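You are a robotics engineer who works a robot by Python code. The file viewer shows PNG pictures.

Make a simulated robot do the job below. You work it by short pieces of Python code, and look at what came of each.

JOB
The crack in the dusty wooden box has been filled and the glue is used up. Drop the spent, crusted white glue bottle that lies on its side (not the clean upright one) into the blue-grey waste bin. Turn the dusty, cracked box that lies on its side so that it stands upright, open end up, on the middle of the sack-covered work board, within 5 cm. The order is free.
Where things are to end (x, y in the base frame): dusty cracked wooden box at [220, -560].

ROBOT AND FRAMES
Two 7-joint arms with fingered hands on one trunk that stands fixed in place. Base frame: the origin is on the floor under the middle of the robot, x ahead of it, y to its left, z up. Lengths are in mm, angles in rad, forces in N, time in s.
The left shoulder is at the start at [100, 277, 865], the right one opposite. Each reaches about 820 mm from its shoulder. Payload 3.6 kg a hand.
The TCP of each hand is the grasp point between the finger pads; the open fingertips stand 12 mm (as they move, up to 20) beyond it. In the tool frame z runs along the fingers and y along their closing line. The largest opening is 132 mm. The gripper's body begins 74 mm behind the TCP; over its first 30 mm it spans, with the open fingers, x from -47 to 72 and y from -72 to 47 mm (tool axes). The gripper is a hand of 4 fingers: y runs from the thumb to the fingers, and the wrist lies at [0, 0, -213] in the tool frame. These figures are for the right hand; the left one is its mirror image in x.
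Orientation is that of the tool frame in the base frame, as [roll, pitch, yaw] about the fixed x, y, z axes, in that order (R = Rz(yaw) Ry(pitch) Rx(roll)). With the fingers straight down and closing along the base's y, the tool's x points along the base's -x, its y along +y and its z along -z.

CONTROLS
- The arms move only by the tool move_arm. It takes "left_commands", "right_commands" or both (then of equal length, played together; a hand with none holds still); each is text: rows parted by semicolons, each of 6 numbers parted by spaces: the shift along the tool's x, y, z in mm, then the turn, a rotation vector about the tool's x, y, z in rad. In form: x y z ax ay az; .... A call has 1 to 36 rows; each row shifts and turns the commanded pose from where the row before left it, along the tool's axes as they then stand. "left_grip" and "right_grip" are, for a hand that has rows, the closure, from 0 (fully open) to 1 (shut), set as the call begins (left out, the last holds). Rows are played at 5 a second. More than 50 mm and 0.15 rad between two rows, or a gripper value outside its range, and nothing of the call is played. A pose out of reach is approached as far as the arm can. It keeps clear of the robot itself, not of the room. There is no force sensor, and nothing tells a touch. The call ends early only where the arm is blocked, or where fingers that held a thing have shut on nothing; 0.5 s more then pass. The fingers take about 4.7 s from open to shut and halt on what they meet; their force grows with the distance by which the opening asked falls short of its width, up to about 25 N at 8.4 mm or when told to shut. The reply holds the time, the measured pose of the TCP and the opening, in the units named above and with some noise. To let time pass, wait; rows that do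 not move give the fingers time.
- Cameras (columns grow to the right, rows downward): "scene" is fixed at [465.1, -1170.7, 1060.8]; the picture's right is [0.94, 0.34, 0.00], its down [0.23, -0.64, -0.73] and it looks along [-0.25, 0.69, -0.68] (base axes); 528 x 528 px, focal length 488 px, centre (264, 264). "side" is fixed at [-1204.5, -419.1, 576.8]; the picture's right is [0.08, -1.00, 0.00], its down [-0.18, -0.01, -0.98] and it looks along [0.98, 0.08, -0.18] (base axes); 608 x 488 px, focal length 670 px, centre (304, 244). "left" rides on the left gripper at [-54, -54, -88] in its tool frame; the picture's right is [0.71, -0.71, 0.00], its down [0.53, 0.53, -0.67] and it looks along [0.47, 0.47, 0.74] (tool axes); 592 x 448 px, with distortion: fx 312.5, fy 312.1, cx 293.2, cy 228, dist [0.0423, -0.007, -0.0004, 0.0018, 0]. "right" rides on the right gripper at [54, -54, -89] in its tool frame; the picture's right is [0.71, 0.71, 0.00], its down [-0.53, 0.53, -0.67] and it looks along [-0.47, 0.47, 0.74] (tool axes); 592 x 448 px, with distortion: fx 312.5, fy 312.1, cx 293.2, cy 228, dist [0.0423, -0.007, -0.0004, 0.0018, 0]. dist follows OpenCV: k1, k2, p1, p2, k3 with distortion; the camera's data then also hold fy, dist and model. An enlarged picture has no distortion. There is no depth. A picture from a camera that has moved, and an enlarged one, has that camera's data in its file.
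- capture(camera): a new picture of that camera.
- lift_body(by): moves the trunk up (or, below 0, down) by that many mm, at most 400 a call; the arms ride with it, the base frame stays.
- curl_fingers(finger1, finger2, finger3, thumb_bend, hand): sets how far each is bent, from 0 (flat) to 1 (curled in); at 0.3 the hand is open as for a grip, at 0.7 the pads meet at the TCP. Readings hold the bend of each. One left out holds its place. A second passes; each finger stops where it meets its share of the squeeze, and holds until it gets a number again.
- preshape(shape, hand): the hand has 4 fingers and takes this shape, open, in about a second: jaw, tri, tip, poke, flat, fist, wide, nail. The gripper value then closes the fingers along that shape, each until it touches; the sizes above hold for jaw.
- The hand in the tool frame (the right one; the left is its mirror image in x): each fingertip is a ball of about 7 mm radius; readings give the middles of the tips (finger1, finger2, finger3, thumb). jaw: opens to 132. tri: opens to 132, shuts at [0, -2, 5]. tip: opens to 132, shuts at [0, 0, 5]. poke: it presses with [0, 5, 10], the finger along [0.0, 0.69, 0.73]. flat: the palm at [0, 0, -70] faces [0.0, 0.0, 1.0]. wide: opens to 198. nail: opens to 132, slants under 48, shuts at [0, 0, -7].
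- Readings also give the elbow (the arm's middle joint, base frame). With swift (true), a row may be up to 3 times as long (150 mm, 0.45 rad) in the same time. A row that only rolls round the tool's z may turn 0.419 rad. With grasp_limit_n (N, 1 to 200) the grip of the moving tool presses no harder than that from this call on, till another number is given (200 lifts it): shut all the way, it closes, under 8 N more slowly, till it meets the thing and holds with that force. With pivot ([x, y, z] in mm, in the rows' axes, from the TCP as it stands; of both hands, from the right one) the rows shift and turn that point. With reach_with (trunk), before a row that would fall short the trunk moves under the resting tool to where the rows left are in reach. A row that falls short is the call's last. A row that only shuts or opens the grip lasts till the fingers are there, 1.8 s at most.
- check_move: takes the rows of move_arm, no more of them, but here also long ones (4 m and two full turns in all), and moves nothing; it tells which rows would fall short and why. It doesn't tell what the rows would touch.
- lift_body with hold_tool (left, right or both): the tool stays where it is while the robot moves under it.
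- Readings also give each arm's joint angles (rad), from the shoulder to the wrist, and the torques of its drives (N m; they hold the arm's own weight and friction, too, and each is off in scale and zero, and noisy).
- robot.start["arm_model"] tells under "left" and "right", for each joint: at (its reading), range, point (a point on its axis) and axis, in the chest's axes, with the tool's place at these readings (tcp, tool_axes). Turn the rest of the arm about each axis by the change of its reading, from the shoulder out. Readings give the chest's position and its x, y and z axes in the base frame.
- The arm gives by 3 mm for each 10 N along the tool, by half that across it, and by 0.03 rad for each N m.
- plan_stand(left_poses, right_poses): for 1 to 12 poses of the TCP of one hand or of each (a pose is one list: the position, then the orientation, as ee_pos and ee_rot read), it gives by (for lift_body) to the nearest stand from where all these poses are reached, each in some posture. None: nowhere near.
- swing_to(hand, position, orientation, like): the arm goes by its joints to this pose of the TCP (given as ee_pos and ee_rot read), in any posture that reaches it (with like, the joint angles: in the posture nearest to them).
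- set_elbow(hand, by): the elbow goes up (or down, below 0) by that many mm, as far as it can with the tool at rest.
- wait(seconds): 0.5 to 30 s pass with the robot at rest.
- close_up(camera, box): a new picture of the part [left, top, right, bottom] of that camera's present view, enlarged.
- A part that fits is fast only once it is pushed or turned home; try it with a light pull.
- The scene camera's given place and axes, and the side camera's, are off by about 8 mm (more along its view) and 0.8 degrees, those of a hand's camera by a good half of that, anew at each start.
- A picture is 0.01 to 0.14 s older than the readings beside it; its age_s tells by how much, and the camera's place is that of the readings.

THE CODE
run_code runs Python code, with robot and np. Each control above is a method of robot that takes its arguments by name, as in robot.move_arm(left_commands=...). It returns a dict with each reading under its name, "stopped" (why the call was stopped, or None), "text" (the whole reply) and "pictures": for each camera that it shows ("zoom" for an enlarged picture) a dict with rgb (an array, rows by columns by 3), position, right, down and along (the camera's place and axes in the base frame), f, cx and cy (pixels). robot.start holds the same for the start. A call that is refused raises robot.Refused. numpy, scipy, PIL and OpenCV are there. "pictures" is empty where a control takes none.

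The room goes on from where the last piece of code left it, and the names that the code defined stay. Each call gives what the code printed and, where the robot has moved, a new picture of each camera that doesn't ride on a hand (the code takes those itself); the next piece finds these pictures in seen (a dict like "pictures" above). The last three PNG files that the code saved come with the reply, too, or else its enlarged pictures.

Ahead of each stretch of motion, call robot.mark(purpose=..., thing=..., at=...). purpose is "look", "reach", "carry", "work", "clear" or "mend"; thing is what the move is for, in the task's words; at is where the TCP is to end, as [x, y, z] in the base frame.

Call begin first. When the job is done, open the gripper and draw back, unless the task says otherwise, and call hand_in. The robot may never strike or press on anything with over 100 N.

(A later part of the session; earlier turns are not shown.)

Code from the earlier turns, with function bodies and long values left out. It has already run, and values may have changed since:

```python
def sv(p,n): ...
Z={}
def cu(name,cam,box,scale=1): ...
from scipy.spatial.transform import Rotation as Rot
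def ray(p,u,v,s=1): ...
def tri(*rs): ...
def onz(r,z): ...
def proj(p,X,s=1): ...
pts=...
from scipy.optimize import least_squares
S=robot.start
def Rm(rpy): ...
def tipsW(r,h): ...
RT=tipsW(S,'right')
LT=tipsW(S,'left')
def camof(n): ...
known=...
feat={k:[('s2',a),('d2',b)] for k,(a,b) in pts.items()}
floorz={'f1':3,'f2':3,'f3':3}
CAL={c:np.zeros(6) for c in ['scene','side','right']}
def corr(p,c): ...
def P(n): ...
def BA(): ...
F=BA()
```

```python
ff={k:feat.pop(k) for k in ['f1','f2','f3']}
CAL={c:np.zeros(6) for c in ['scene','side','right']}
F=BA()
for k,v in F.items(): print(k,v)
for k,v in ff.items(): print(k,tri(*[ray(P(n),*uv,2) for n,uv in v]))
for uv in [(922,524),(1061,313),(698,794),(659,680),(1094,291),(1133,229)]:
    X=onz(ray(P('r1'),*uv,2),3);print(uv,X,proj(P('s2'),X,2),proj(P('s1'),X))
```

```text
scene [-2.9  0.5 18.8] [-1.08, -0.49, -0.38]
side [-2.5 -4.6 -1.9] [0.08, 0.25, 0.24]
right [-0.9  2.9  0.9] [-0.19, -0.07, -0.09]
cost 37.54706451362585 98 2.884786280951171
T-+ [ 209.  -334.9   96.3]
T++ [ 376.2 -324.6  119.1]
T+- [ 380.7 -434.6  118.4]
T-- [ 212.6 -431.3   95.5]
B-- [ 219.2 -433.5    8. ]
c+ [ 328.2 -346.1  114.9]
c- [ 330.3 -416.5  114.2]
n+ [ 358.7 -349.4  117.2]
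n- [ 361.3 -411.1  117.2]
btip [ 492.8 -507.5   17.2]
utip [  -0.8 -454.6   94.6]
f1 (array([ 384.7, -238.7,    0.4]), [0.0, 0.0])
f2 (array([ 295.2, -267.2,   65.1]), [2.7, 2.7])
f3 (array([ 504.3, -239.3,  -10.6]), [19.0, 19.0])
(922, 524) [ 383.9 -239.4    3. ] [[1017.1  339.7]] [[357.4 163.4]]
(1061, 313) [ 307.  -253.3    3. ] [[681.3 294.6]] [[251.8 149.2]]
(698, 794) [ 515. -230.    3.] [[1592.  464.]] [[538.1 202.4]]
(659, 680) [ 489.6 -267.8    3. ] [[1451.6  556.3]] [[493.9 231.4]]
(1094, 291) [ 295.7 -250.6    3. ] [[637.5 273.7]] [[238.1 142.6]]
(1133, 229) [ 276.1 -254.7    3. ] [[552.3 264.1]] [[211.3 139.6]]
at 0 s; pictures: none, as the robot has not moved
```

```python
feat['f1']=ff['f1'];feat['f3']=[('r1',(659,680)),('s1',(990,466))]
F=BA()
for k,v in F.items(): print(k,v)
zb=F['B--'][2]
print('B+-',onz(ray(P('s2'),822,996,2),zb),'B-+',onz(ray(P('d2'),296,916,2),zb))
# bottle
zc=F['btip'][2]
for n,uv in dict(baseL=(343,370),baseR=(530,322),shL=(420,592),shR=(620,548),cap=(567,690),tip=(613,812)).items(): print(n,onz(ray(P('s4'),*uv,2),zc+1))
# bin rim
rimS=[(160,280),(200,190),(300,130),(430,113),(600,143),(750,220),(838,355),(800,452),(700,505),(560,523),(400,497),(250,420)]
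rimR=[(228,640),(270,540),(400,452),(560,424),(720,452),(840,530),(882,620),(830,740),(700,818),(550,840),(400,818),(280,750)]
def rr(x):
    return [np.linalg.norm(onz(ray(P(n),*uv,2),x[2])[:2]-x[:2])-x[3] for n,L in (('s5',rimS),('r2',rimR)) for uv in L]
s=least_squares(rr,[500,-100,270,110]);print('bin',s.x,np.abs(s.fun).max());BIN=s.x
# upright boxes horns
for i,L in enumerate([[(190,458),(338,530),(232,690),(58,597)],[(375,500),(558,552),(498,727),(298,660)],[(572,600),(778,660),(735,848),(515,778)],[(783,710),(1007,778),(978,992),(738,912)]]):
    print(i,[onz(ray(P('s3'),*uv,2),zb+168) for uv in L])
Z['s0']=S['pictures']['scene'];Z['d0']=S['pictures']['side']
bS=[(527,277),(495,295),(476,330),(472,365),(485,420),(510,465)];bD=[(332,176),(513,179),(420,184),(420,169)]
def rb(x):
    return [np.linalg.norm(onz(ray(P(n),*uv),x[2])[:2]-x[:2])-x[3] for n,L in (('s0',bS),('d0',bD[:2])) for uv in L]
s=least_squares(rb,[900,-600,420,280]);print('barrel',s.x,s.fun)
print('target px',proj(P('s0'),[220,-560,zb]),proj(P('s3'),[220,-560,zb],2))
```

```text
scene [-2.2  1.4 19.7] [-1.02, -0.52, -0.37]
side [-3.  -4.2 -0.4] [0.11, 0.27, 0.22]
right [-0.6  2.7  1.1] [-0.2, -0.13, -0.08]
cost 37.8320128276761 108 2.934434289979352
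T-+ [ 208.8 -334.9   97. ]
T++ [ 375.9 -324.7  119.7]
T+- [ 380.4 -434.6  119. ]
T-- [ 212.5 -431.2   96.2]
B-- [ 219.  -433.5    8.8]
c+ [ 328.  -346.2  115.5]
c- [ 330.1 -416.5  114.8]
n+ [ 358.4 -349.5  117.9]
n- [ 361.  -411.1  117.9]
btip [ 492.3 -507.5   18.1]
utip [  -0.8 -454.4   95.2]
f1 [ 384.3 -239.6    2.4]
f3 [ 490.  -268.1    2.7]
B+- [ 385.7 -434.6    8.8] B-+ [ 218.1 -336.1    8.8]
baseL [ 435.4 -443.8   19.1]
baseR [ 462.1 -424.    19.1]
shL [ 455.9 -480.1   19.1]
shR [ 484.1 -461.    19.1]
cap [ 481.3 -489.4   19.1]
tip [ 492.3 -508.    19.1]
bin [496.3 -80.1 269.1 120. ] 2.7107107329873656
0 [array([ 126.6, -656.4,  176.8]), array([ 221.4, -669.9,  176.8]), array([ 206.6, -773.4,  176.8]), array([  99.4, -758.1,  176.8])]
1 [array([ 233.1, -645.6,  176.8]), array([ 336.5, -641.4,  176.8]), array([ 338.3, -745.2,  176.8]), array([ 231.3, -746.9,  176.8])]
2 [array([ 351.9, -665.8,  176.8]), array([ 460.2, -661.6,  176.8]), array([ 462.5, -762.7,  176.8]), array([ 354.5, -766.8,  176.8])]
3 [array([ 468.6, -687.1,  176.8]), array([ 577.9, -683.5,  176.8]), array([ 579.4, -787.7,  176.8]), array([ 470.8, -791. ,  176.8])]
barrel [ 894.  -608.8  412.1  291. ] [-0.8  2.5 -1.1 -0.9  0.4 -0.  -0.2  0.2]
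target px [[259.  388.8]] [[411.1 531.3]]
at 0 s; pictures: none, as the robot has not moved
```

```python
def Rv(ax,deg): return Rot.from_rotvec(np.array(ax,float)*np.radians(deg)).as_matrix()
R0=np.diag([-1.,1,-1])
def rpy(R): return Rot.from_matrix(R).as_euler('xyz')
def pose(p,R): return [float(a) for a in list(p)+list(rpy(R))]
# box frame: s axis, lateral, h
small=(F['T-+']+F['T--']+F['B--']+np.array([215.5,-336.3,8.8]))/4
yawb=1.6;tilt=3.9
RB=Rv([0,0,1],yawb)@Rv([0,-1,0],tilt)
print('small',small,'large',small+168*RB[:,0])
def onplane(r,p0,n):
    o,d=r;return o+d*((p0-o)@n)/(d@n)
nrm=np.cross(F['T+-']-F['T--'],F['B--']-F['T--'])
for uv in [(343,705),(533,755),(385,681),(440,768),(108,558),(116,722),(752,712),(736,908)]:
    print(uv,(onplane(ray(P('s2'),*uv,2),F['T--'],nrm)-small)@RB)
bot=pose([460,-452,30],Rv([0,0,1],-60)@R0);bot2=pose([460,-452,30],Rv([0,0,1],120)@R0);binp=pose([496,-95,320],Rv([0,0,1],-60)@R0)
print(robot.plan_stand(right_poses=[bot,binp])['text'])
print(robot.plan_stand(right_poses=[bot2])['text'])
for th in [20,30,40,50]:
    Rg_b=Rv([0,1,0],th)@R0
    pg_b=np.array([100,0,28])-10*Rg_b[:,2]
    g=pose(small+RB@pg_b,RB@Rg_b)
    print(th,'grasp',np.array(g[:3]),robot.plan_stand(right_poses=[g])['text'])
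    for yw in [0,-15,-90]:
        RF=Rv([0,0,1],yw)@Rv([0,-1,0],90)
        f=pose(np.array([220,-555,9])+RF@pg_b,RF@Rg_b)
        print('   ',yw,np.array(f[:3]),robot.plan_stand(right_poses=[f])['text'])
```

```text
small [ 213.9 -384.    52.7] large [ 381.5 -379.3   64.1]
(343, 705) [ 62.9 -51.5   0.8]
(533, 755) [104.1 -53.5   1.3]
(385, 681) [ 72.1 -51.6  12.1]
(440, 768) [ 84.  -52.8 -11.1]
(108, 558) [ 11.8 -48.2  27.8]
(116, 722) [ 11.5 -49.6 -25.3]
(752, 712) [149.3 -54.8  33.1]
(736, 908) [148.2 -56.5 -30.3]
by: None
by: None
20 grasp [ 314.5 -381.2   97. ] by: -100.0
    0 [ 182.6 -555.   112.4] by: None
    -15 [ 183.9 -545.3  112.4] by: None
    -90 [ 220.  -517.6  112.4] by: None
30 grasp [ 316.2 -381.1   96.4] by: -100.0
    0 [ 183.3 -555.   114. ] by: None
    -15 [ 184.6 -545.5  114. ] by: None
    -90 [ 220.  -518.3  114. ] by: -100.0
40 grasp [ 317.6 -381.1   95.5] by: None
    0 [ 184.3 -555.   115.4] by: None
    -15 [ 185.6 -545.8  115.4] by: -100.0
    -90 [ 220.  -519.3  115.4] by: -100.0
50 grasp [ 319.  -381.    94.4] by: None
    0 [ 185.6 -555.   116.7] by: -100.0
    -15 [ 186.7 -546.1  116.7] by: -100.0
    -90 [ 220.  -520.6  116.7] by: -100.0
at 0 s; pictures: scene, side
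```

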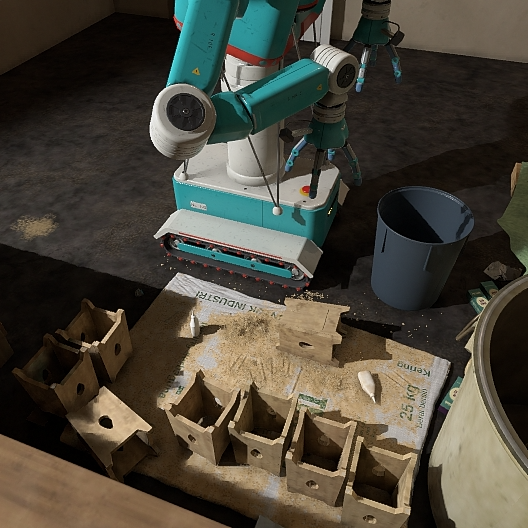

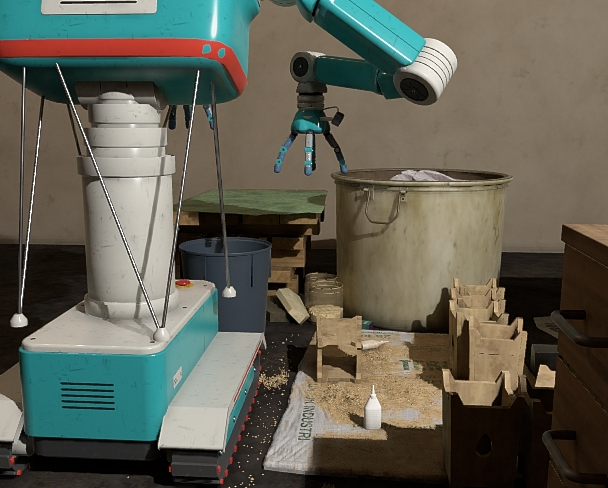

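```python
print(robot.plan_stand(right_poses=[binp])['text'])
for z in [24,40,60,80]:
    print('z',z,robot.plan_stand(right_poses=[pose([460,-452,z],Rv([0,0,1],-60)@R0)])['text'])
for yw in [-60,-35]:
  for t in [10,15,20,25,30]:
    R=Rv([0,0,1],yw)@Rv([0,-1,0],t)@Rv([0,0,1],-60-yw)@R0
    print(yw,t,robot.plan_stand(right_poses=[pose([458,-450,28],R)])['text'])
print(robot.check_move(right_commands='-188 -134 457 0 0 1.047')['text'])
```

```text
by: -100.0
z 24 by: None
z 40 by: None
z 60 by: None
z 80 by: None
-60 10 by: None
-60 15 by: None
-60 20 by: None
-60 25 by: None
-60 30 by: None
-35 10 by: None
-35 15 by: None
-35 20 by: None
-35 25 by: None
-35 30 by: None
right hand would fall short: row 1 (row 1: the arm is stretched; short by 133.0 mm and 0.279 rad; no clear posture reaches the last pose from here; with reach_with the robot looks for a place from which the rows are in reach)
right fingertips at the last pose, as now bent (base frame): [[423.0, -390.0, 26.0], [522.0, -416.0, 26.0], [495.0, -514.0, 26.0], [396.0, -489.0, 26.0]]
at 0 s; pictures: scene, side
```

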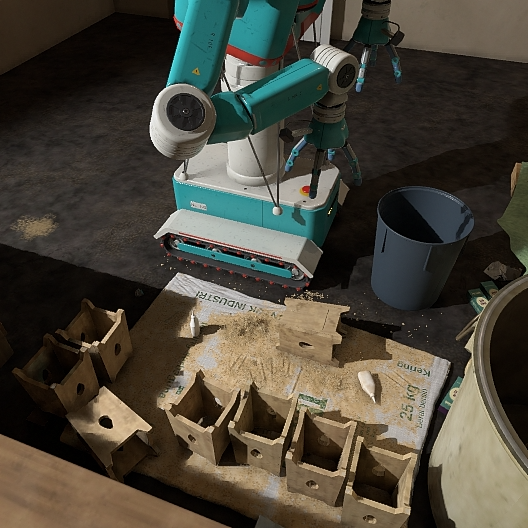

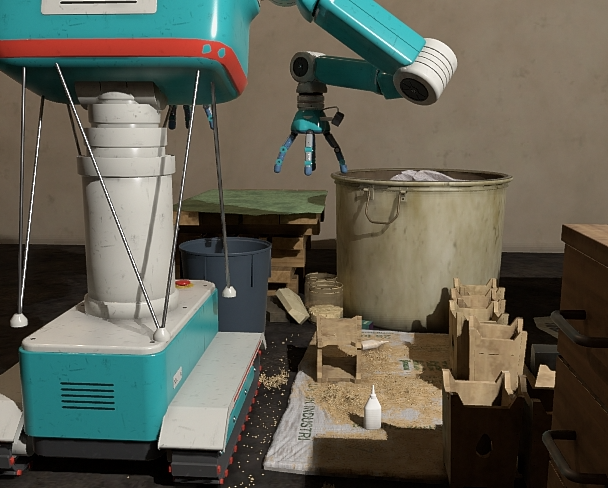

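```python
robot.mark(purpose='reach',thing='dusty cracked wooden box',at=[316,-381,96])
r=robot.lift_body(by=-134)
print(r['text'])
p=robot.capture(camera='right')['pictures']['right'];Z['r3']=p;sv(p,'r3.png')
```

```text
t: 2.2
left_ee_pos: [289.6, -27.3, 446.8]
left_ee_rot: [3.141, -0.002, 3.141]
left_grip_width: 131.8
left_shape: jaw
left_bend: [0.3, 0.3, 0.3, 0.3]
left_fingertips: [[-73.1, -0.1, 5.3], [-0.1, 73.0, 3.8], [72.8, -0.4, 5.3], [0.0, -73.2, 5.0]]
left_joint angles: [1.71, 0.251, -1.299, 2.131, -1.883, 1.77, 0.621]
left_joint torques: [10.77, 0.6, 5.4, 2.08, -0.25, -0.19, 0.07]
left_elbow: [431.8, 219.2, 612.0]
right_ee_pos: [236.4, -318.2, 321.9]
right_ee_rot: [-3.141, -0.177, -3.14]
right_grip_width: 131.9
right_shape: jaw
right_bend: [0.3, 0.3, 0.3, 0.3]
right_fingertips: [[72.4, 0.1, 5.4], [-0.5, 72.4, 5.0], [-71.9, 0.2, 4.8], [0.1, -72.8, 4.9]]
right_joint angles: [0.094, 0.948, -0.286, 2.513, 0.787, -1.782, -0.667]
right_joint torques: [-1.45, 4.79, 2.54, 4.21, 0.19, -0.18, -0.02]
right_elbow: [75.0, -530.8, 528.0]
trunk travel left (down, up): [0.0, 675.0]
chest position: [99.1, -0.1, 724.3]
chest axes: [[0.8818, -0.0003, -0.4716], [0.0003, 1.0, 0.0001], [0.4716, -0.0002, 0.8818]]
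the right hand was carried 35.0 mm aside
at 2 s; pictures: scene, side, r3.png
```

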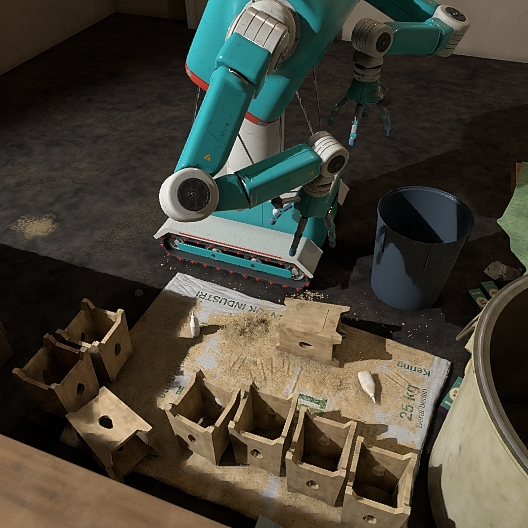

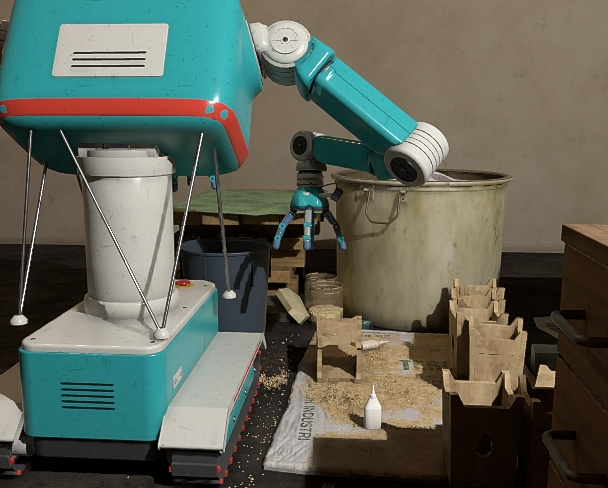

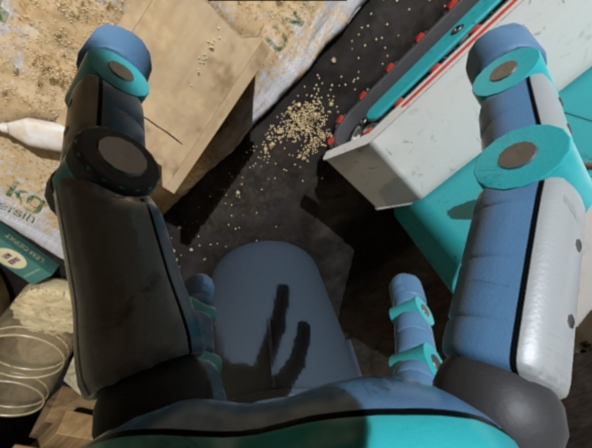

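```python
def cur(r): return np.array(r['right_ee_pos']),Rm(r['right_ee_rot'])
def rows(start,poses):
    p,R=start;out=[]
    for q,Q in poses:
        d=R.T@(np.array(q)-p);w=Rot.from_matrix(R.T@Q).as_rotvec()
        out.append('%.2f %.2f %.2f %.5f %.5f %.5f'%(*d,*w));p,R=np.array(q),Q
    return '; '.join(out)
r_low=r
st=cur(r)
for th in [30,35,40,45]:
    Rg_b=Rv([0,1,0],th)@R0
    pg_b=np.array([100,0,28])-10*Rg_b[:,2]
    g=(small+RB@pg_b,RB@Rg_b);pre=(g[0]-70*g[1][:,2],g[1])
    for yw in [0,-15,-90]:
        RF=Rv([0,0,1],yw)@Rv([0,-1,0],90)
        f=(np.array([220,-555,5])+RF@pg_b,RF@Rg_b)
        print(th,yw,robot.check_move(right_commands=rows(st,[pre,g,(g[0]+[0,0,100],g[1]),(f[0]+[0,30,80],f[1]),f,(f[0]-80*f[1][:,2],f[1])]))['text'].split('\n')[0])
for yw in [-60,-35]:
  for t in [0,10,15,20,25]:
    R=Rv([0,0,1],yw)@Rv([0,-1,0],t)@Rv([0,0,1],-60-yw)@R0
    print(yw,t,robot.check_move(right_commands=rows(st,[([440,-440,120],R),([458,-450,28],R)]))['text'].split('\n')[0])
cu('s8','scene',[260,170,360,270],2)
cu('d6','side',[260,180,360,265],2)
cu('r4','right',[0,0,290,220],2)
```

```text
30 0 every row is in reach
30 -15 every row is in reach
30 -90 every row is in reach
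35 0 every row is in reach
35 -15 every row is in reach
35 -90 every row is in reach
40 0 every row is in reach
40 -15 every row is in reach
40 -90 every row is in reach
45 0 every row is in reach
45 -15 every row is in reach
45 -90 every row is in reach
-60 0 every row is in reach
-60 10 every row is in reach
-60 15 every row is in reach
-60 20 every row is in reach
-60 25 every row is in reach
-35 0 every row is in reach
-35 10 every row is in reach
-35 15 every row is in reach
-35 20 every row is in reach
-35 25 every row is in reach
s8 (528, 528, 3) 2578.4 21.1 496.3
d6 (488, 608, 3) 3848.8 269.6 367.4
r4 (450, 592, 3) 652.6 597.8 466.3
at 2 s; pictures: scene, side, s8.png, d6.png, r4.png
```

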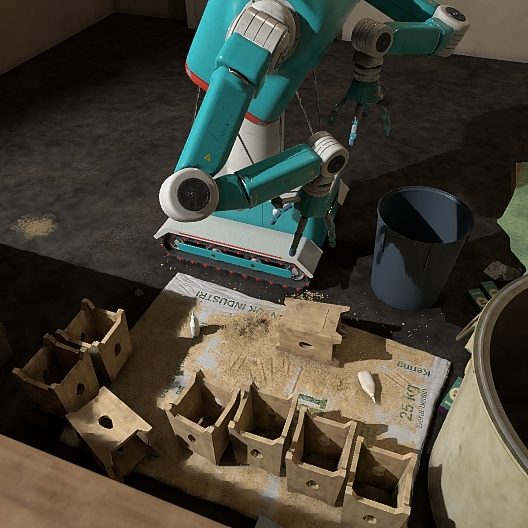

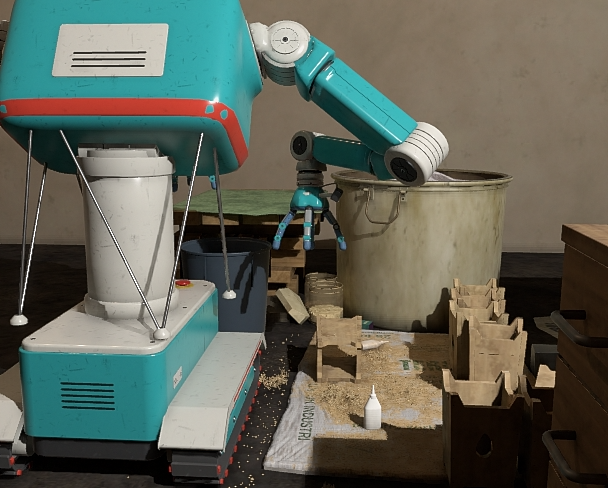

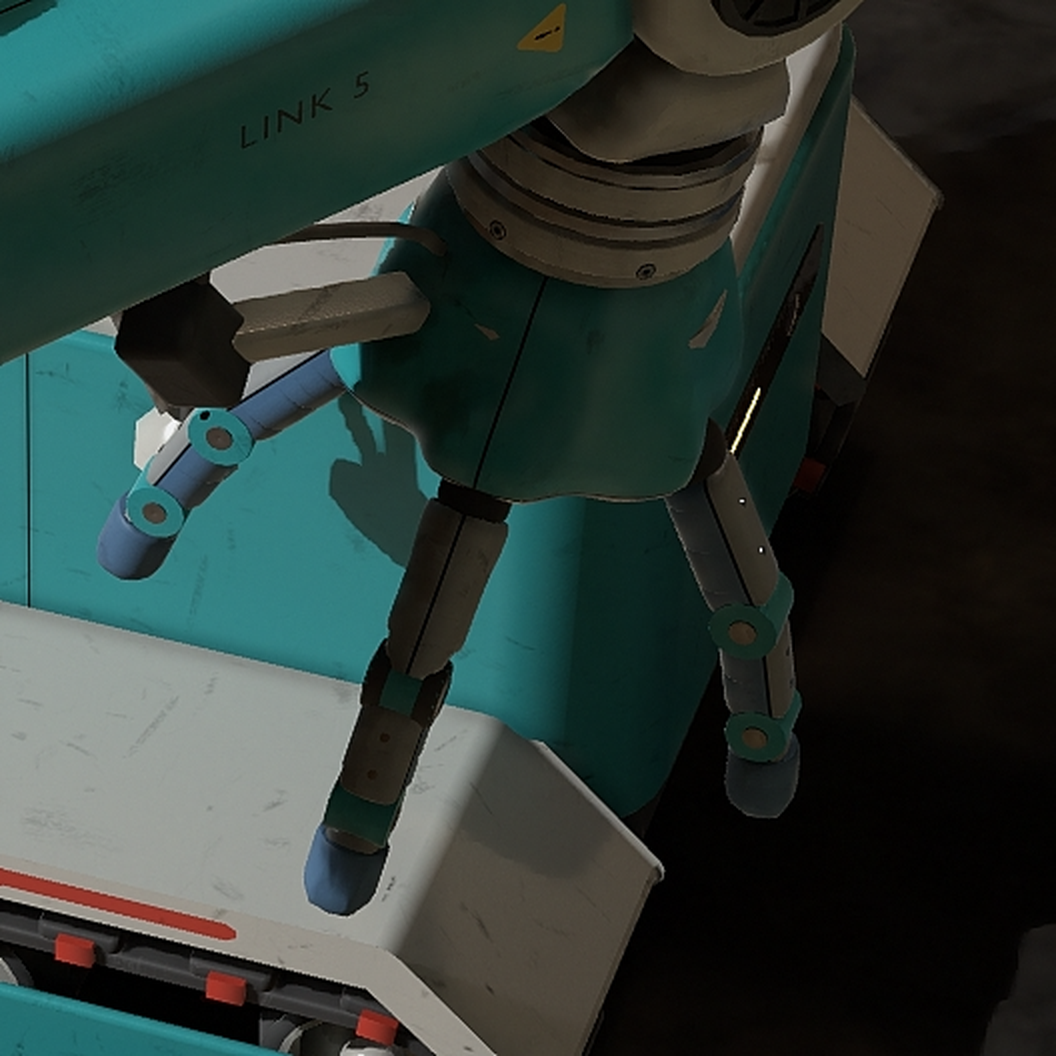

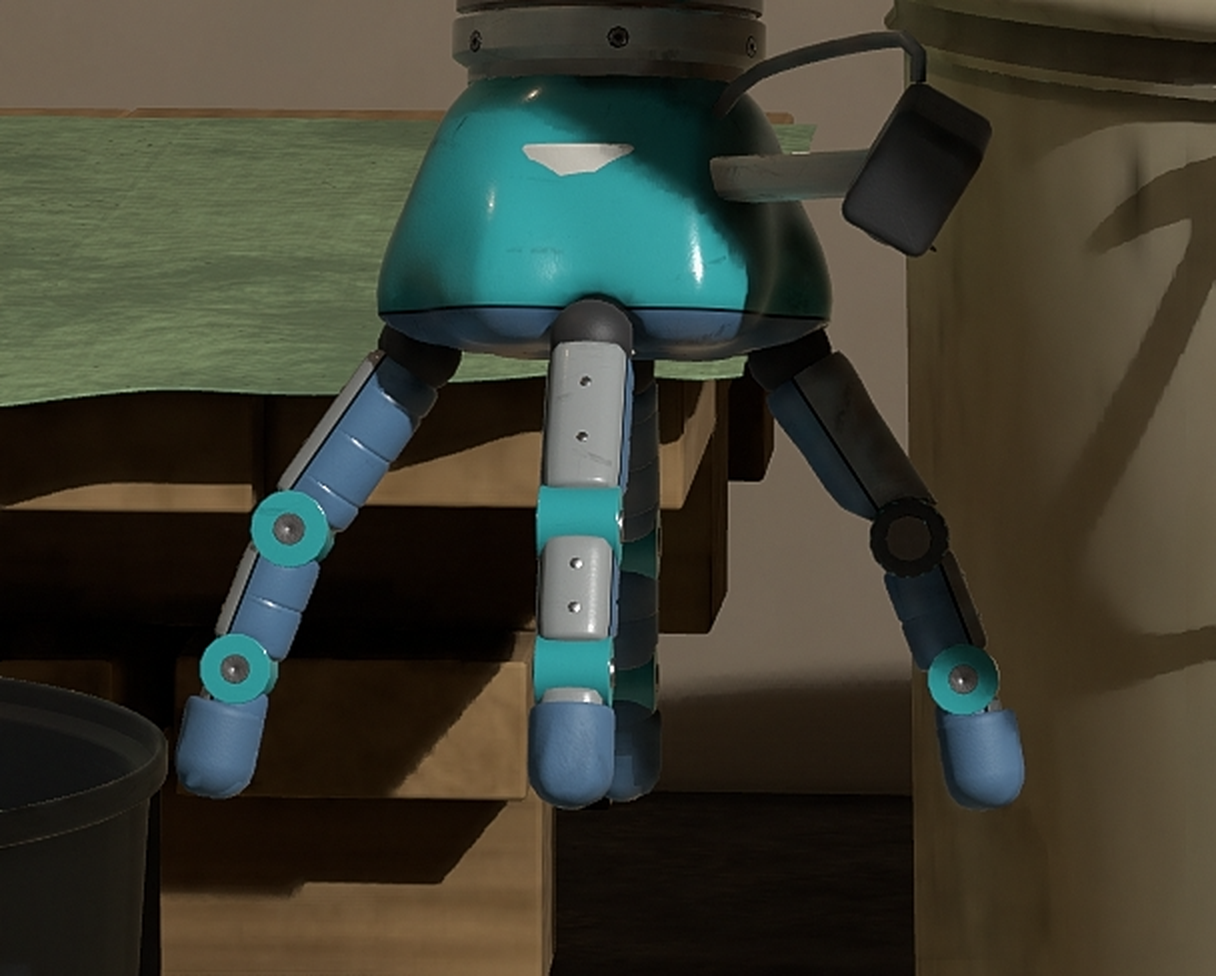

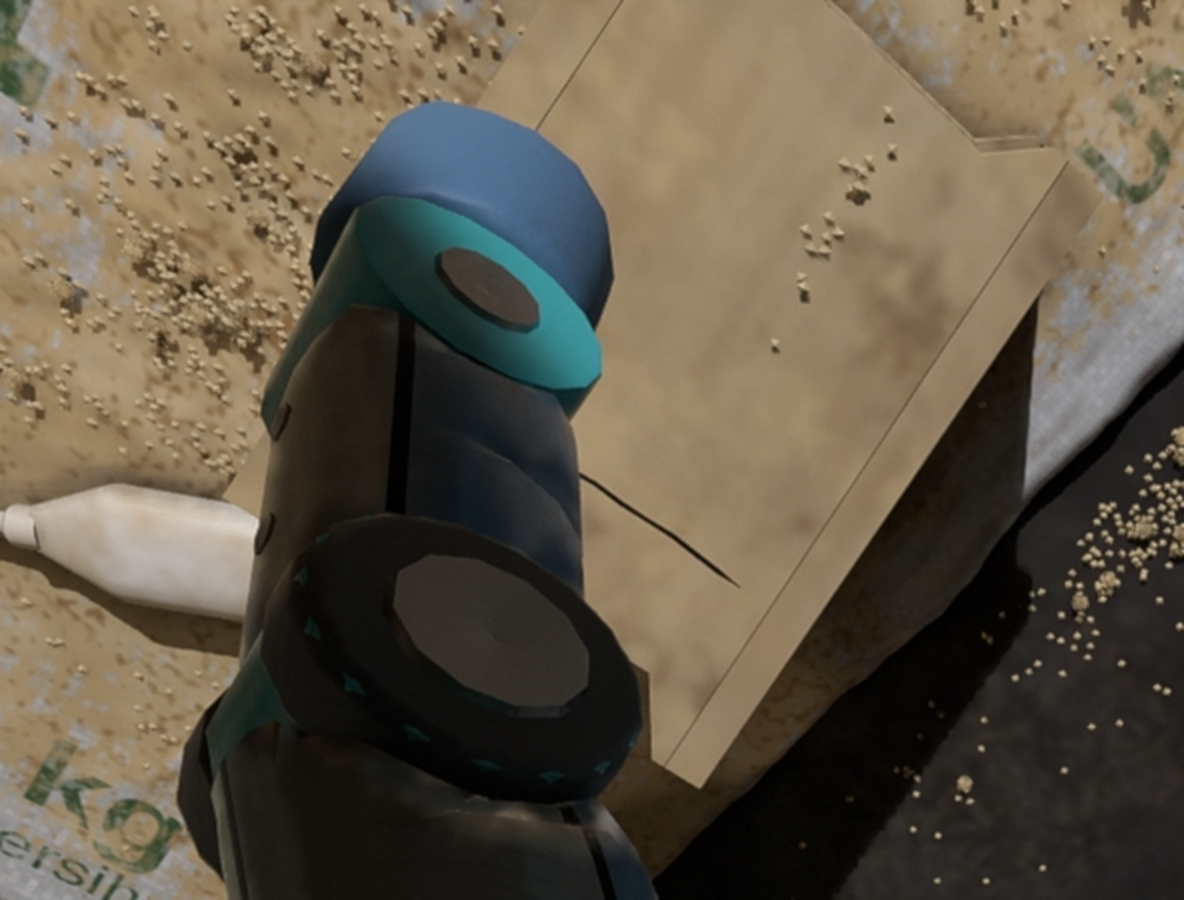

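```python
RT2=tipsW(r_low,'right')
known+=[('s8',(132,548),RT2[0]),('s8',(760,786),RT2[2]),('s8',(343,880),RT2[3]),('d6',(570,770),RT2[0]),('d6',(217,761),RT2[1]),('d6',(986,772),RT2[3])]
feat['T++'].append(('r4',(699,789)));feat['c+'].append(('r4',(739,586)));feat['T-+'].append(('r4',(1106,199)));feat['f1'].append(('r4',(964,783)))
feat['g1']=[('r4',(774,346)),('s2',(454,322)),('d2',(493,275))]
F=BA()
for k,v in F.items(): print(k,v)
zb=F['B--'][2]
Bpm=onz(ray(P('s2'),822,996,2),zb);Bmp=onz(ray(P('d2'),296,916,2),zb);print(Bpm,Bmp)
print('left boxes',[onz(ray(P('s0'),*uv),170) for uv in [(124,309),(85,298),(57,333),(97,348)]])
print('lying other',[onz(ray(P('s0'),*uv),110) for uv in [(103,387),(152,428),(112,468),(66,416)]])
```

```text
scene [-1.   1.3 21. ] [-0.96, -0.65, -0.18]
side [-3.  -6.4  2.3] [0.05, 0.3, 0.09]
right [-0.7  3.8 -3.5] [-0.13, 0.02, 0.05]
cost 47.450375307990356 134 3.640189264743528
T-+ [ 207.7 -336.1   98.9]
T++ [ 373.9 -325.6  121.2]
T+- [ 378.2 -435.6  120.8]
T-- [ 210.6 -431.9   98.3]
B-- [ 216.8 -434.3   11.3]
c+ [ 325.7 -347.   117.1]
c- [ 328.1 -417.3  116.6]
n+ [ 356.3 -350.4  119.5]
n- [ 358.8 -412.1  119.6]
btip [ 489.5 -508.4   20.2]
utip [  -2.3 -454.9   97.8]
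f1 [ 381.6 -239.2    2.1]
f3 [ 487.6 -268.4    3.2]
g1 [ 277.8 -371.   113.7]
[ 383.2 -435.8   11.3] [ 215.1 -337.4   11.3]
left boxes [array([-122.3, -560.9,  170. ]), array([-230.4, -563.2,  170. ]), array([-226.1, -675.5,  170. ]), array([-116.6, -679.6,  170. ])]
lying other [array([ -82.5, -731.7,  110. ]), array([  67.3, -779.1,  110. ]), array([  36.5, -878.7,  110. ]), array([-115.6, -818. ,  110. ])]
at 2 s; pictures: none, as the robot has not moved
```

```python
small=(F['T-+']+F['T--']+F['B--']+Bmp)/4
RB=Rv([0,0,1],1.7)@Rv([0,-1,0],3.9)
Rg_b=Rv([0,1,0],38)@R0
pg_b=np.array([86,0,33])-10*Rg_b[:,2]
G=(small+RB@pg_b,RB@Rg_b);print(G[0])
from math import comb
def bez(Pts,t):
    n=len(Pts)-1;return sum(comb(n,i)*t**i*(1-t)**(n-i)*np.array(p,float) for i,p in enumerate(Pts))
def slerp(A,B,t): return A@Rot.from_rotvec(t*Rot.from_matrix(A.T@B).as_rotvec()).as_matrix()
def ss(t): t=min(1,max(0,t));return t*t*(3-2*t)
def path(Pts,A,B,n,r0=0,r1=1):
    ts=np.linspace(0,1,400);Q=np.array([bez(Pts,t) for t in ts]);L=np.r_[0,np.cumsum(np.linalg.norm(np.diff(Q,axis=0),axis=1))]
    return [(bez(Pts,np.interp(ss(i/n)*L[-1],L,ts)),slerp(A,B,ss((i/n-r0)/(r1-r0)))) for i in range(1,n+1)]
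def show(r):
    print({k:r[k] for k in r if k.startswith('right') or k in('t','stopped','chest position')});print(r['text'].split('\n')[-1])
robot.mark(purpose='reach',thing='dusty cracked wooden box',at=G[0].round().tolist())
r=robot.preshape(shape='tip',hand='right');show(r)
st=cur(r)
pp=path([st[0],st[0]+[50,-55,-40],G[0]+[20,0,130],G[0]],st[1],G[1],12,0,0.75)
cmd=rows(st,pp);print(robot.check_move(right_commands=cmd)['text'])
for q,Q in pp[5:]: print(((q+np.array(r['right_fingertips'])@Q.T-small)@RB).round().tolist())
```

```text
[ 301.7 -382.3  102. ]
{'stopped': None, 't': 3.1, 'right_ee_pos': [236.0, -318.5, 321.7], 'right_ee_rot': [-3.141, -0.179, 3.141], 'right_grip_width': 132.0, 'right_shape': 'tip', 'right_bend': [0.07, 0.3, 0.07, 0.22], 'right_fingertips': [[94.3, -0.3, -8.2], [-0.5, 72.4, 5.0], [-95.1, 0.2, -7.8], [0.1, -72.8, 4.9]], 'right_joint angles': [0.094, 0.948, -0.286, 2.512, 0.787, -1.782, -0.668], 'right_joint torques': [-0.7, 4.58, 2.09, 4.39, 0.13, -0.3, 0.02], 'right_elbow': [75.0, -530.8, 528.0], 'chest position': [99.1, -0.1, 724.2]}
chest axes: [[0.8819, -0.0002, -0.4715], [0.0003, 1.0, 0.0001], [0.4715, -0.0002, 0.8819]]
every row is in reach
right fingertips at the last pose, as now bent (base frame): [[228.0, -384.0, 162.0], [297.0, -310.0, 98.0], [385.0, -379.0, 56.0], [301.0, -455.0, 98.0]]
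[[24.0, 8.0, 225.0], [98.0, 80.0, 164.0], [184.0, 7.0, 125.0], [96.0, -65.0, 164.0]]
[[30.0, 3.0, 198.0], [101.0, 76.0, 133.0], [185.0, 3.0, 89.0], [100.0, -70.0, 133.0]]
[[32.0, 1.0, 170.0], [100.0, 73.0, 103.0], [183.0, 1.0, 56.0], [99.0, -72.0, 103.0]]
[[30.0, -0.0, 145.0], [97.0, 73.0, 76.0], [179.0, 0.0, 28.0], [96.0, -73.0, 77.0]]
[[27.0, -0.0, 124.0], [93.0, 72.0, 55.0], [176.0, 0.0, 7.0], [93.0, -73.0, 56.0]]
[[24.0, -0.0, 110.0], [91.0, 72.0, 42.0], [173.0, 0.0, -7.0], [90.0, -73.0, 42.0]]
[[23.0, -0.0, 105.0], [89.0, 72.0, 37.0], [172.0, 0.0, -12.0], [89.0, -73.0, 37.0]]
at 3 s; pictures: scene, side
```

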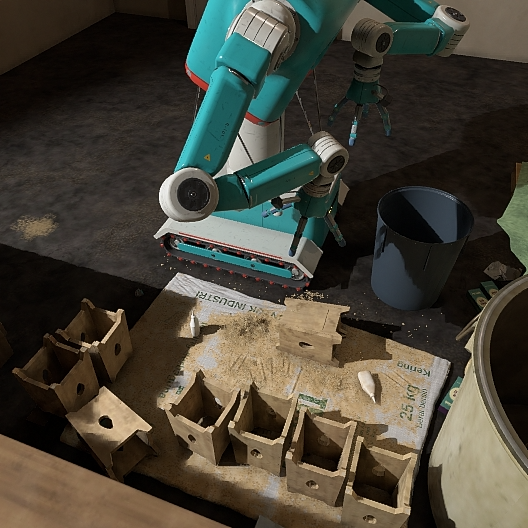

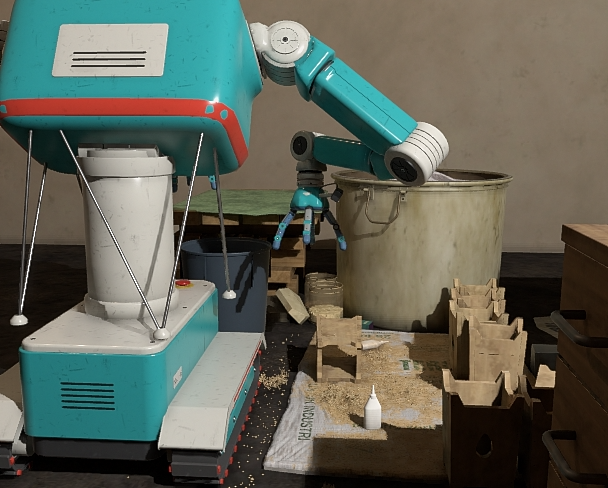

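```python
r=robot.move_arm(right_commands=cmd);show(r)
print(((tipsW(r,'right')-small)@RB))
cu('s9','scene',[262,260,372,370],2)
cu('d7','side',[285,290,395,390],2)
p=robot.capture(camera='right')['pictures']['right'];Z['r5']=p;sv(p,'r5.png')
```

```text
{'stopped': None, 't': 6.5, 'right_ee_pos': [302.0, -382.4, 102.0], 'right_ee_rot': [-3.14, -0.598, -3.115], 'right_grip_width': 131.8, 'right_shape': 'tip', 'right_bend': [0.05, 0.3, 0.06, 0.3], 'right_fingertips': [[95.8, 0.2, -9.2], [-0.5, 72.4, 5.0], [-95.1, 0.2, -7.8], [0.1, -72.8, 4.9]], 'right_joint angles': [0.609, 0.696, -0.623, 1.173, 0.934, -1.539, -1.265], 'right_joint torques': [4.44, 5.22, 2.34, 3.05, 0.15, -0.74, 0.06], 'right_elbow': [205.6, -449.0, 457.2], "right joints allow a turn about the tool's z of": [5.236, -1.745], 'chest position': [99.2, 0.0, 724.1]}
chest axes: [[0.8817, -0.0001, -0.4718], [0.0001, 1.0, 0.0], [0.4718, -0.0001, 0.8817]]
[[ 22.8   0.3 107.3]
 [ 89.9  72.3  36.5]
 [172.1  -0.1 -11.7]
 [ 89.2 -72.9  37.2]]
s9 (528, 528, 3) 2344.0 9.6 19.2
d7 (488, 608, 3) 3271.5 128.3 -224.5
at 7 s; pictures: scene, side, s9.png, d7.png, r5.png
```

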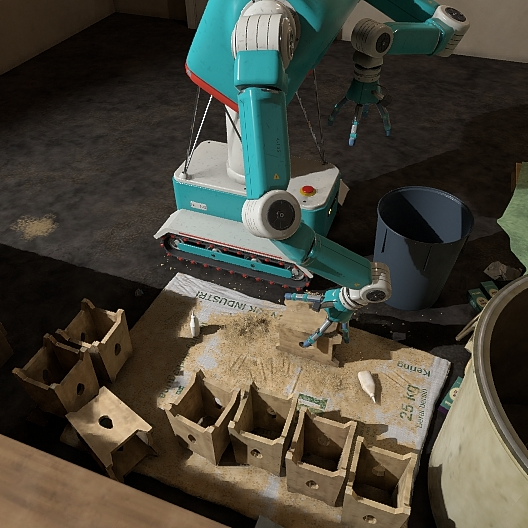

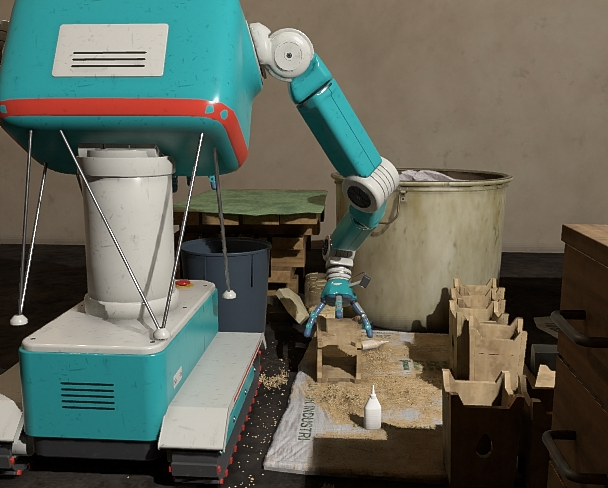

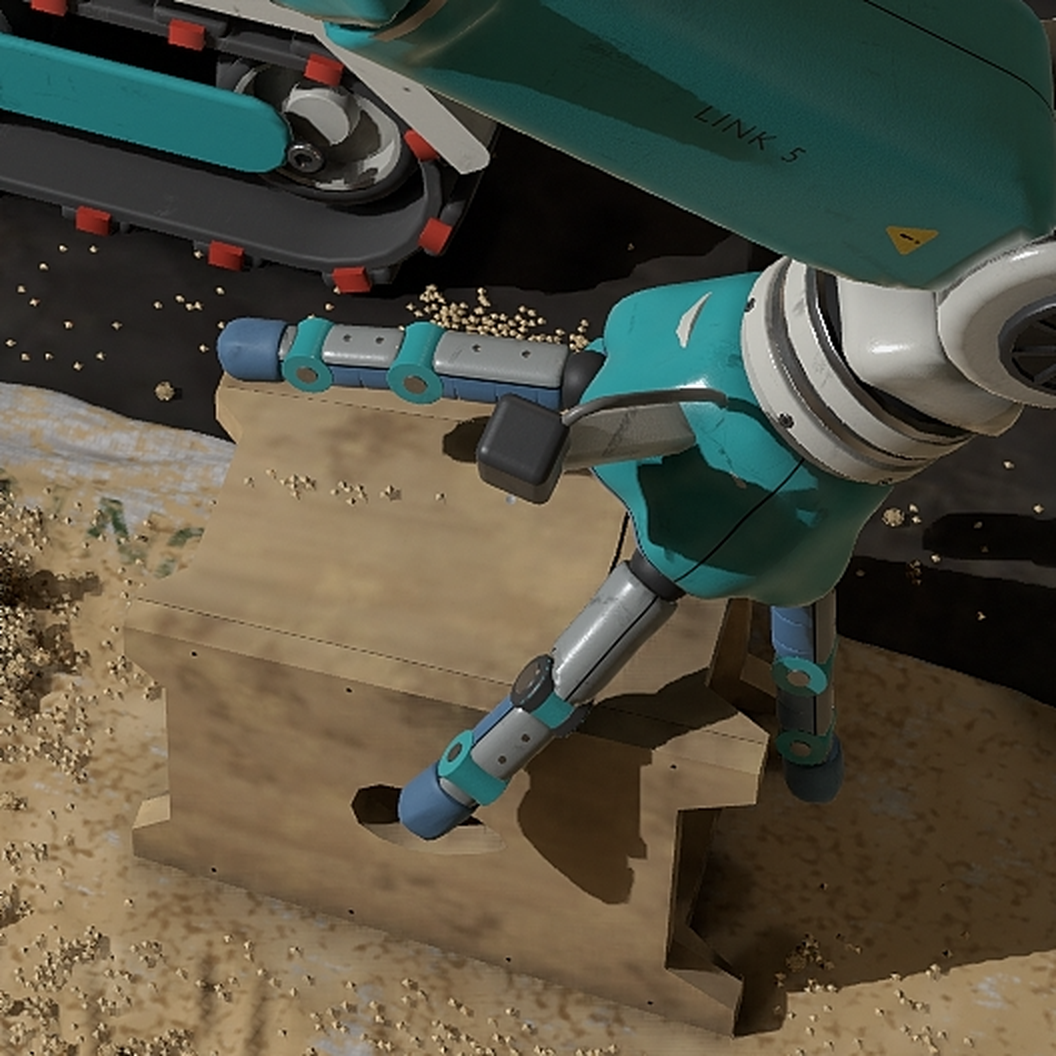

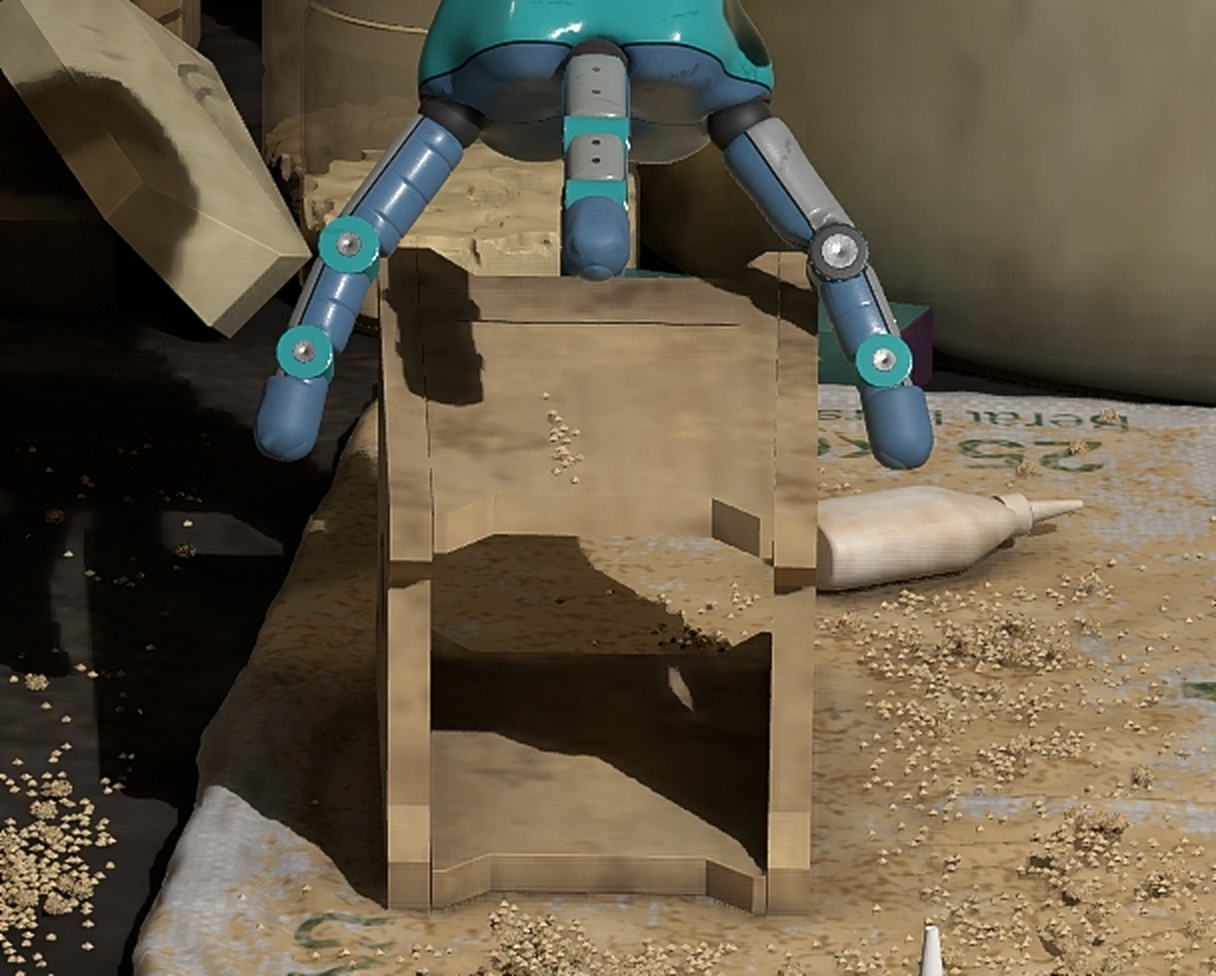

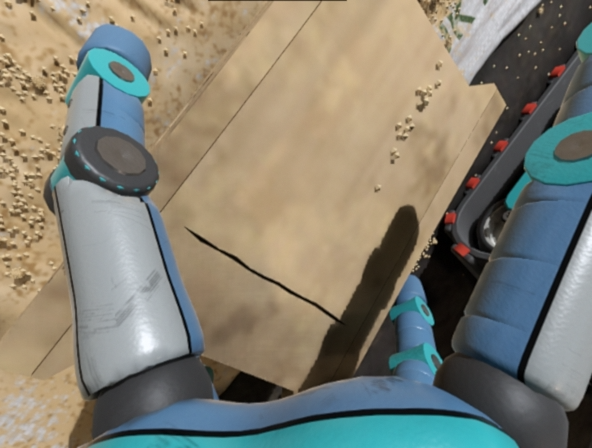

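```python
r_g0=r
T=tipsW(r,'right')
known+=[('s9',(246,348),T[0]),('s9',(812,774),T[2]),('s9',(428,810),T[3]),('d7',(596,248),T[0]),('d7',(284,431),T[1]),('d7',(902,438),T[3])]
feat['c+'].append(('r5',(2*343,2*323)));feat['c-'].append(('r5',(2*186,2*229)));feat['g1'].append(('r5',(2*378,2*188)))
r=robot.move_arm(right_commands='0 -1.5 0 0 0 0; 0 0 0 0 0 0; 0 0 0 0 0 0',right_grip=1);show(r)
print(((tipsW(r,'right')-small)@RB))
cu('s10','scene',[262,260,372,370],2)
cu('d8','side',[285,290,395,390],2)
p=robot.capture(camera='right')['pictures']['right'];Z['r6']=p;sv(p,'r6.png')
F=BA()
for k,v in F.items(): print(k,v)
```

```text
{'stopped': None, 't': 7.6, 'right_ee_pos': [300.8, -383.8, 103.0], 'right_ee_rot': [-3.14, -0.6, -3.114], 'right_grip_width': 112.7, 'right_shape': 'tip', 'right_bend': [0.05, 0.37, 0.06, 0.35], 'right_fingertips': [[95.8, 0.2, -9.2], [-0.3, 60.7, 6.3], [-95.1, 0.2, -7.8], [0.1, -63.1, 5.5]], 'right_joint angles': [0.607, 0.698, -0.623, 1.173, 0.935, -1.539, -1.267], 'right_joint torques': [4.58, 5.24, 2.16, 2.91, 0.14, -0.7, 0.03], 'right_elbow': [203.1, -451.4, 458.3], "right joints allow a turn about the tool's z of": [5.236, -1.745], 'chest position': [99.2, 0.0, 724.1]}
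chest axes: [[0.8817, -0.0001, -0.4718], [0.0001, 1.0, 0.0001], [0.4718, -0.0001, 0.8817]]
[[ 21.8  -1.1 108.5]
 [ 87.7  59.2  36.7]
 [170.8  -1.4 -10.8]
 [ 87.7 -64.6  37.8]]
s10 (528, 528, 3) 2344.0 9.6 19.2
d8 (488, 608, 3) 3271.5 128.3 -224.5
scene [ 0.2  0.9 21. ] [-0.98, -0.71, -0.18]
side [-2.9 -5.8  2.7] [0.07, 0.3, 0.04]
right [-3.2  2.9 -2.3] [-0.12, 0.27, 0.07]
cost 54.684594216747264 152 4.025651535019915
T-+ [ 207.9 -336.8   99.1]
T++ [ 373.6 -326.1  121.4]
T+- [ 378.2 -435.7  121. ]
T-- [ 210.6 -432.3   98.6]
B-- [ 216.7 -434.8   11.6]
c+ [ 325.6 -347.5  117.4]
c- [ 327.9 -417.5  116.9]
n+ [ 356.2 -350.8  119.7]
n- [ 358.8 -412.3  119.8]
btip [ 489.3 -508.8   20.7]
utip [  -2.4 -455.3   98. ]
f1 [ 381.2 -239.6    2.1]
f3 [ 487.1 -268.3    2.9]
g1 [ 277.7 -371.3  114.4]
at 8 s; pictures: scene, side, s10.png, d8.png, r6.png
```

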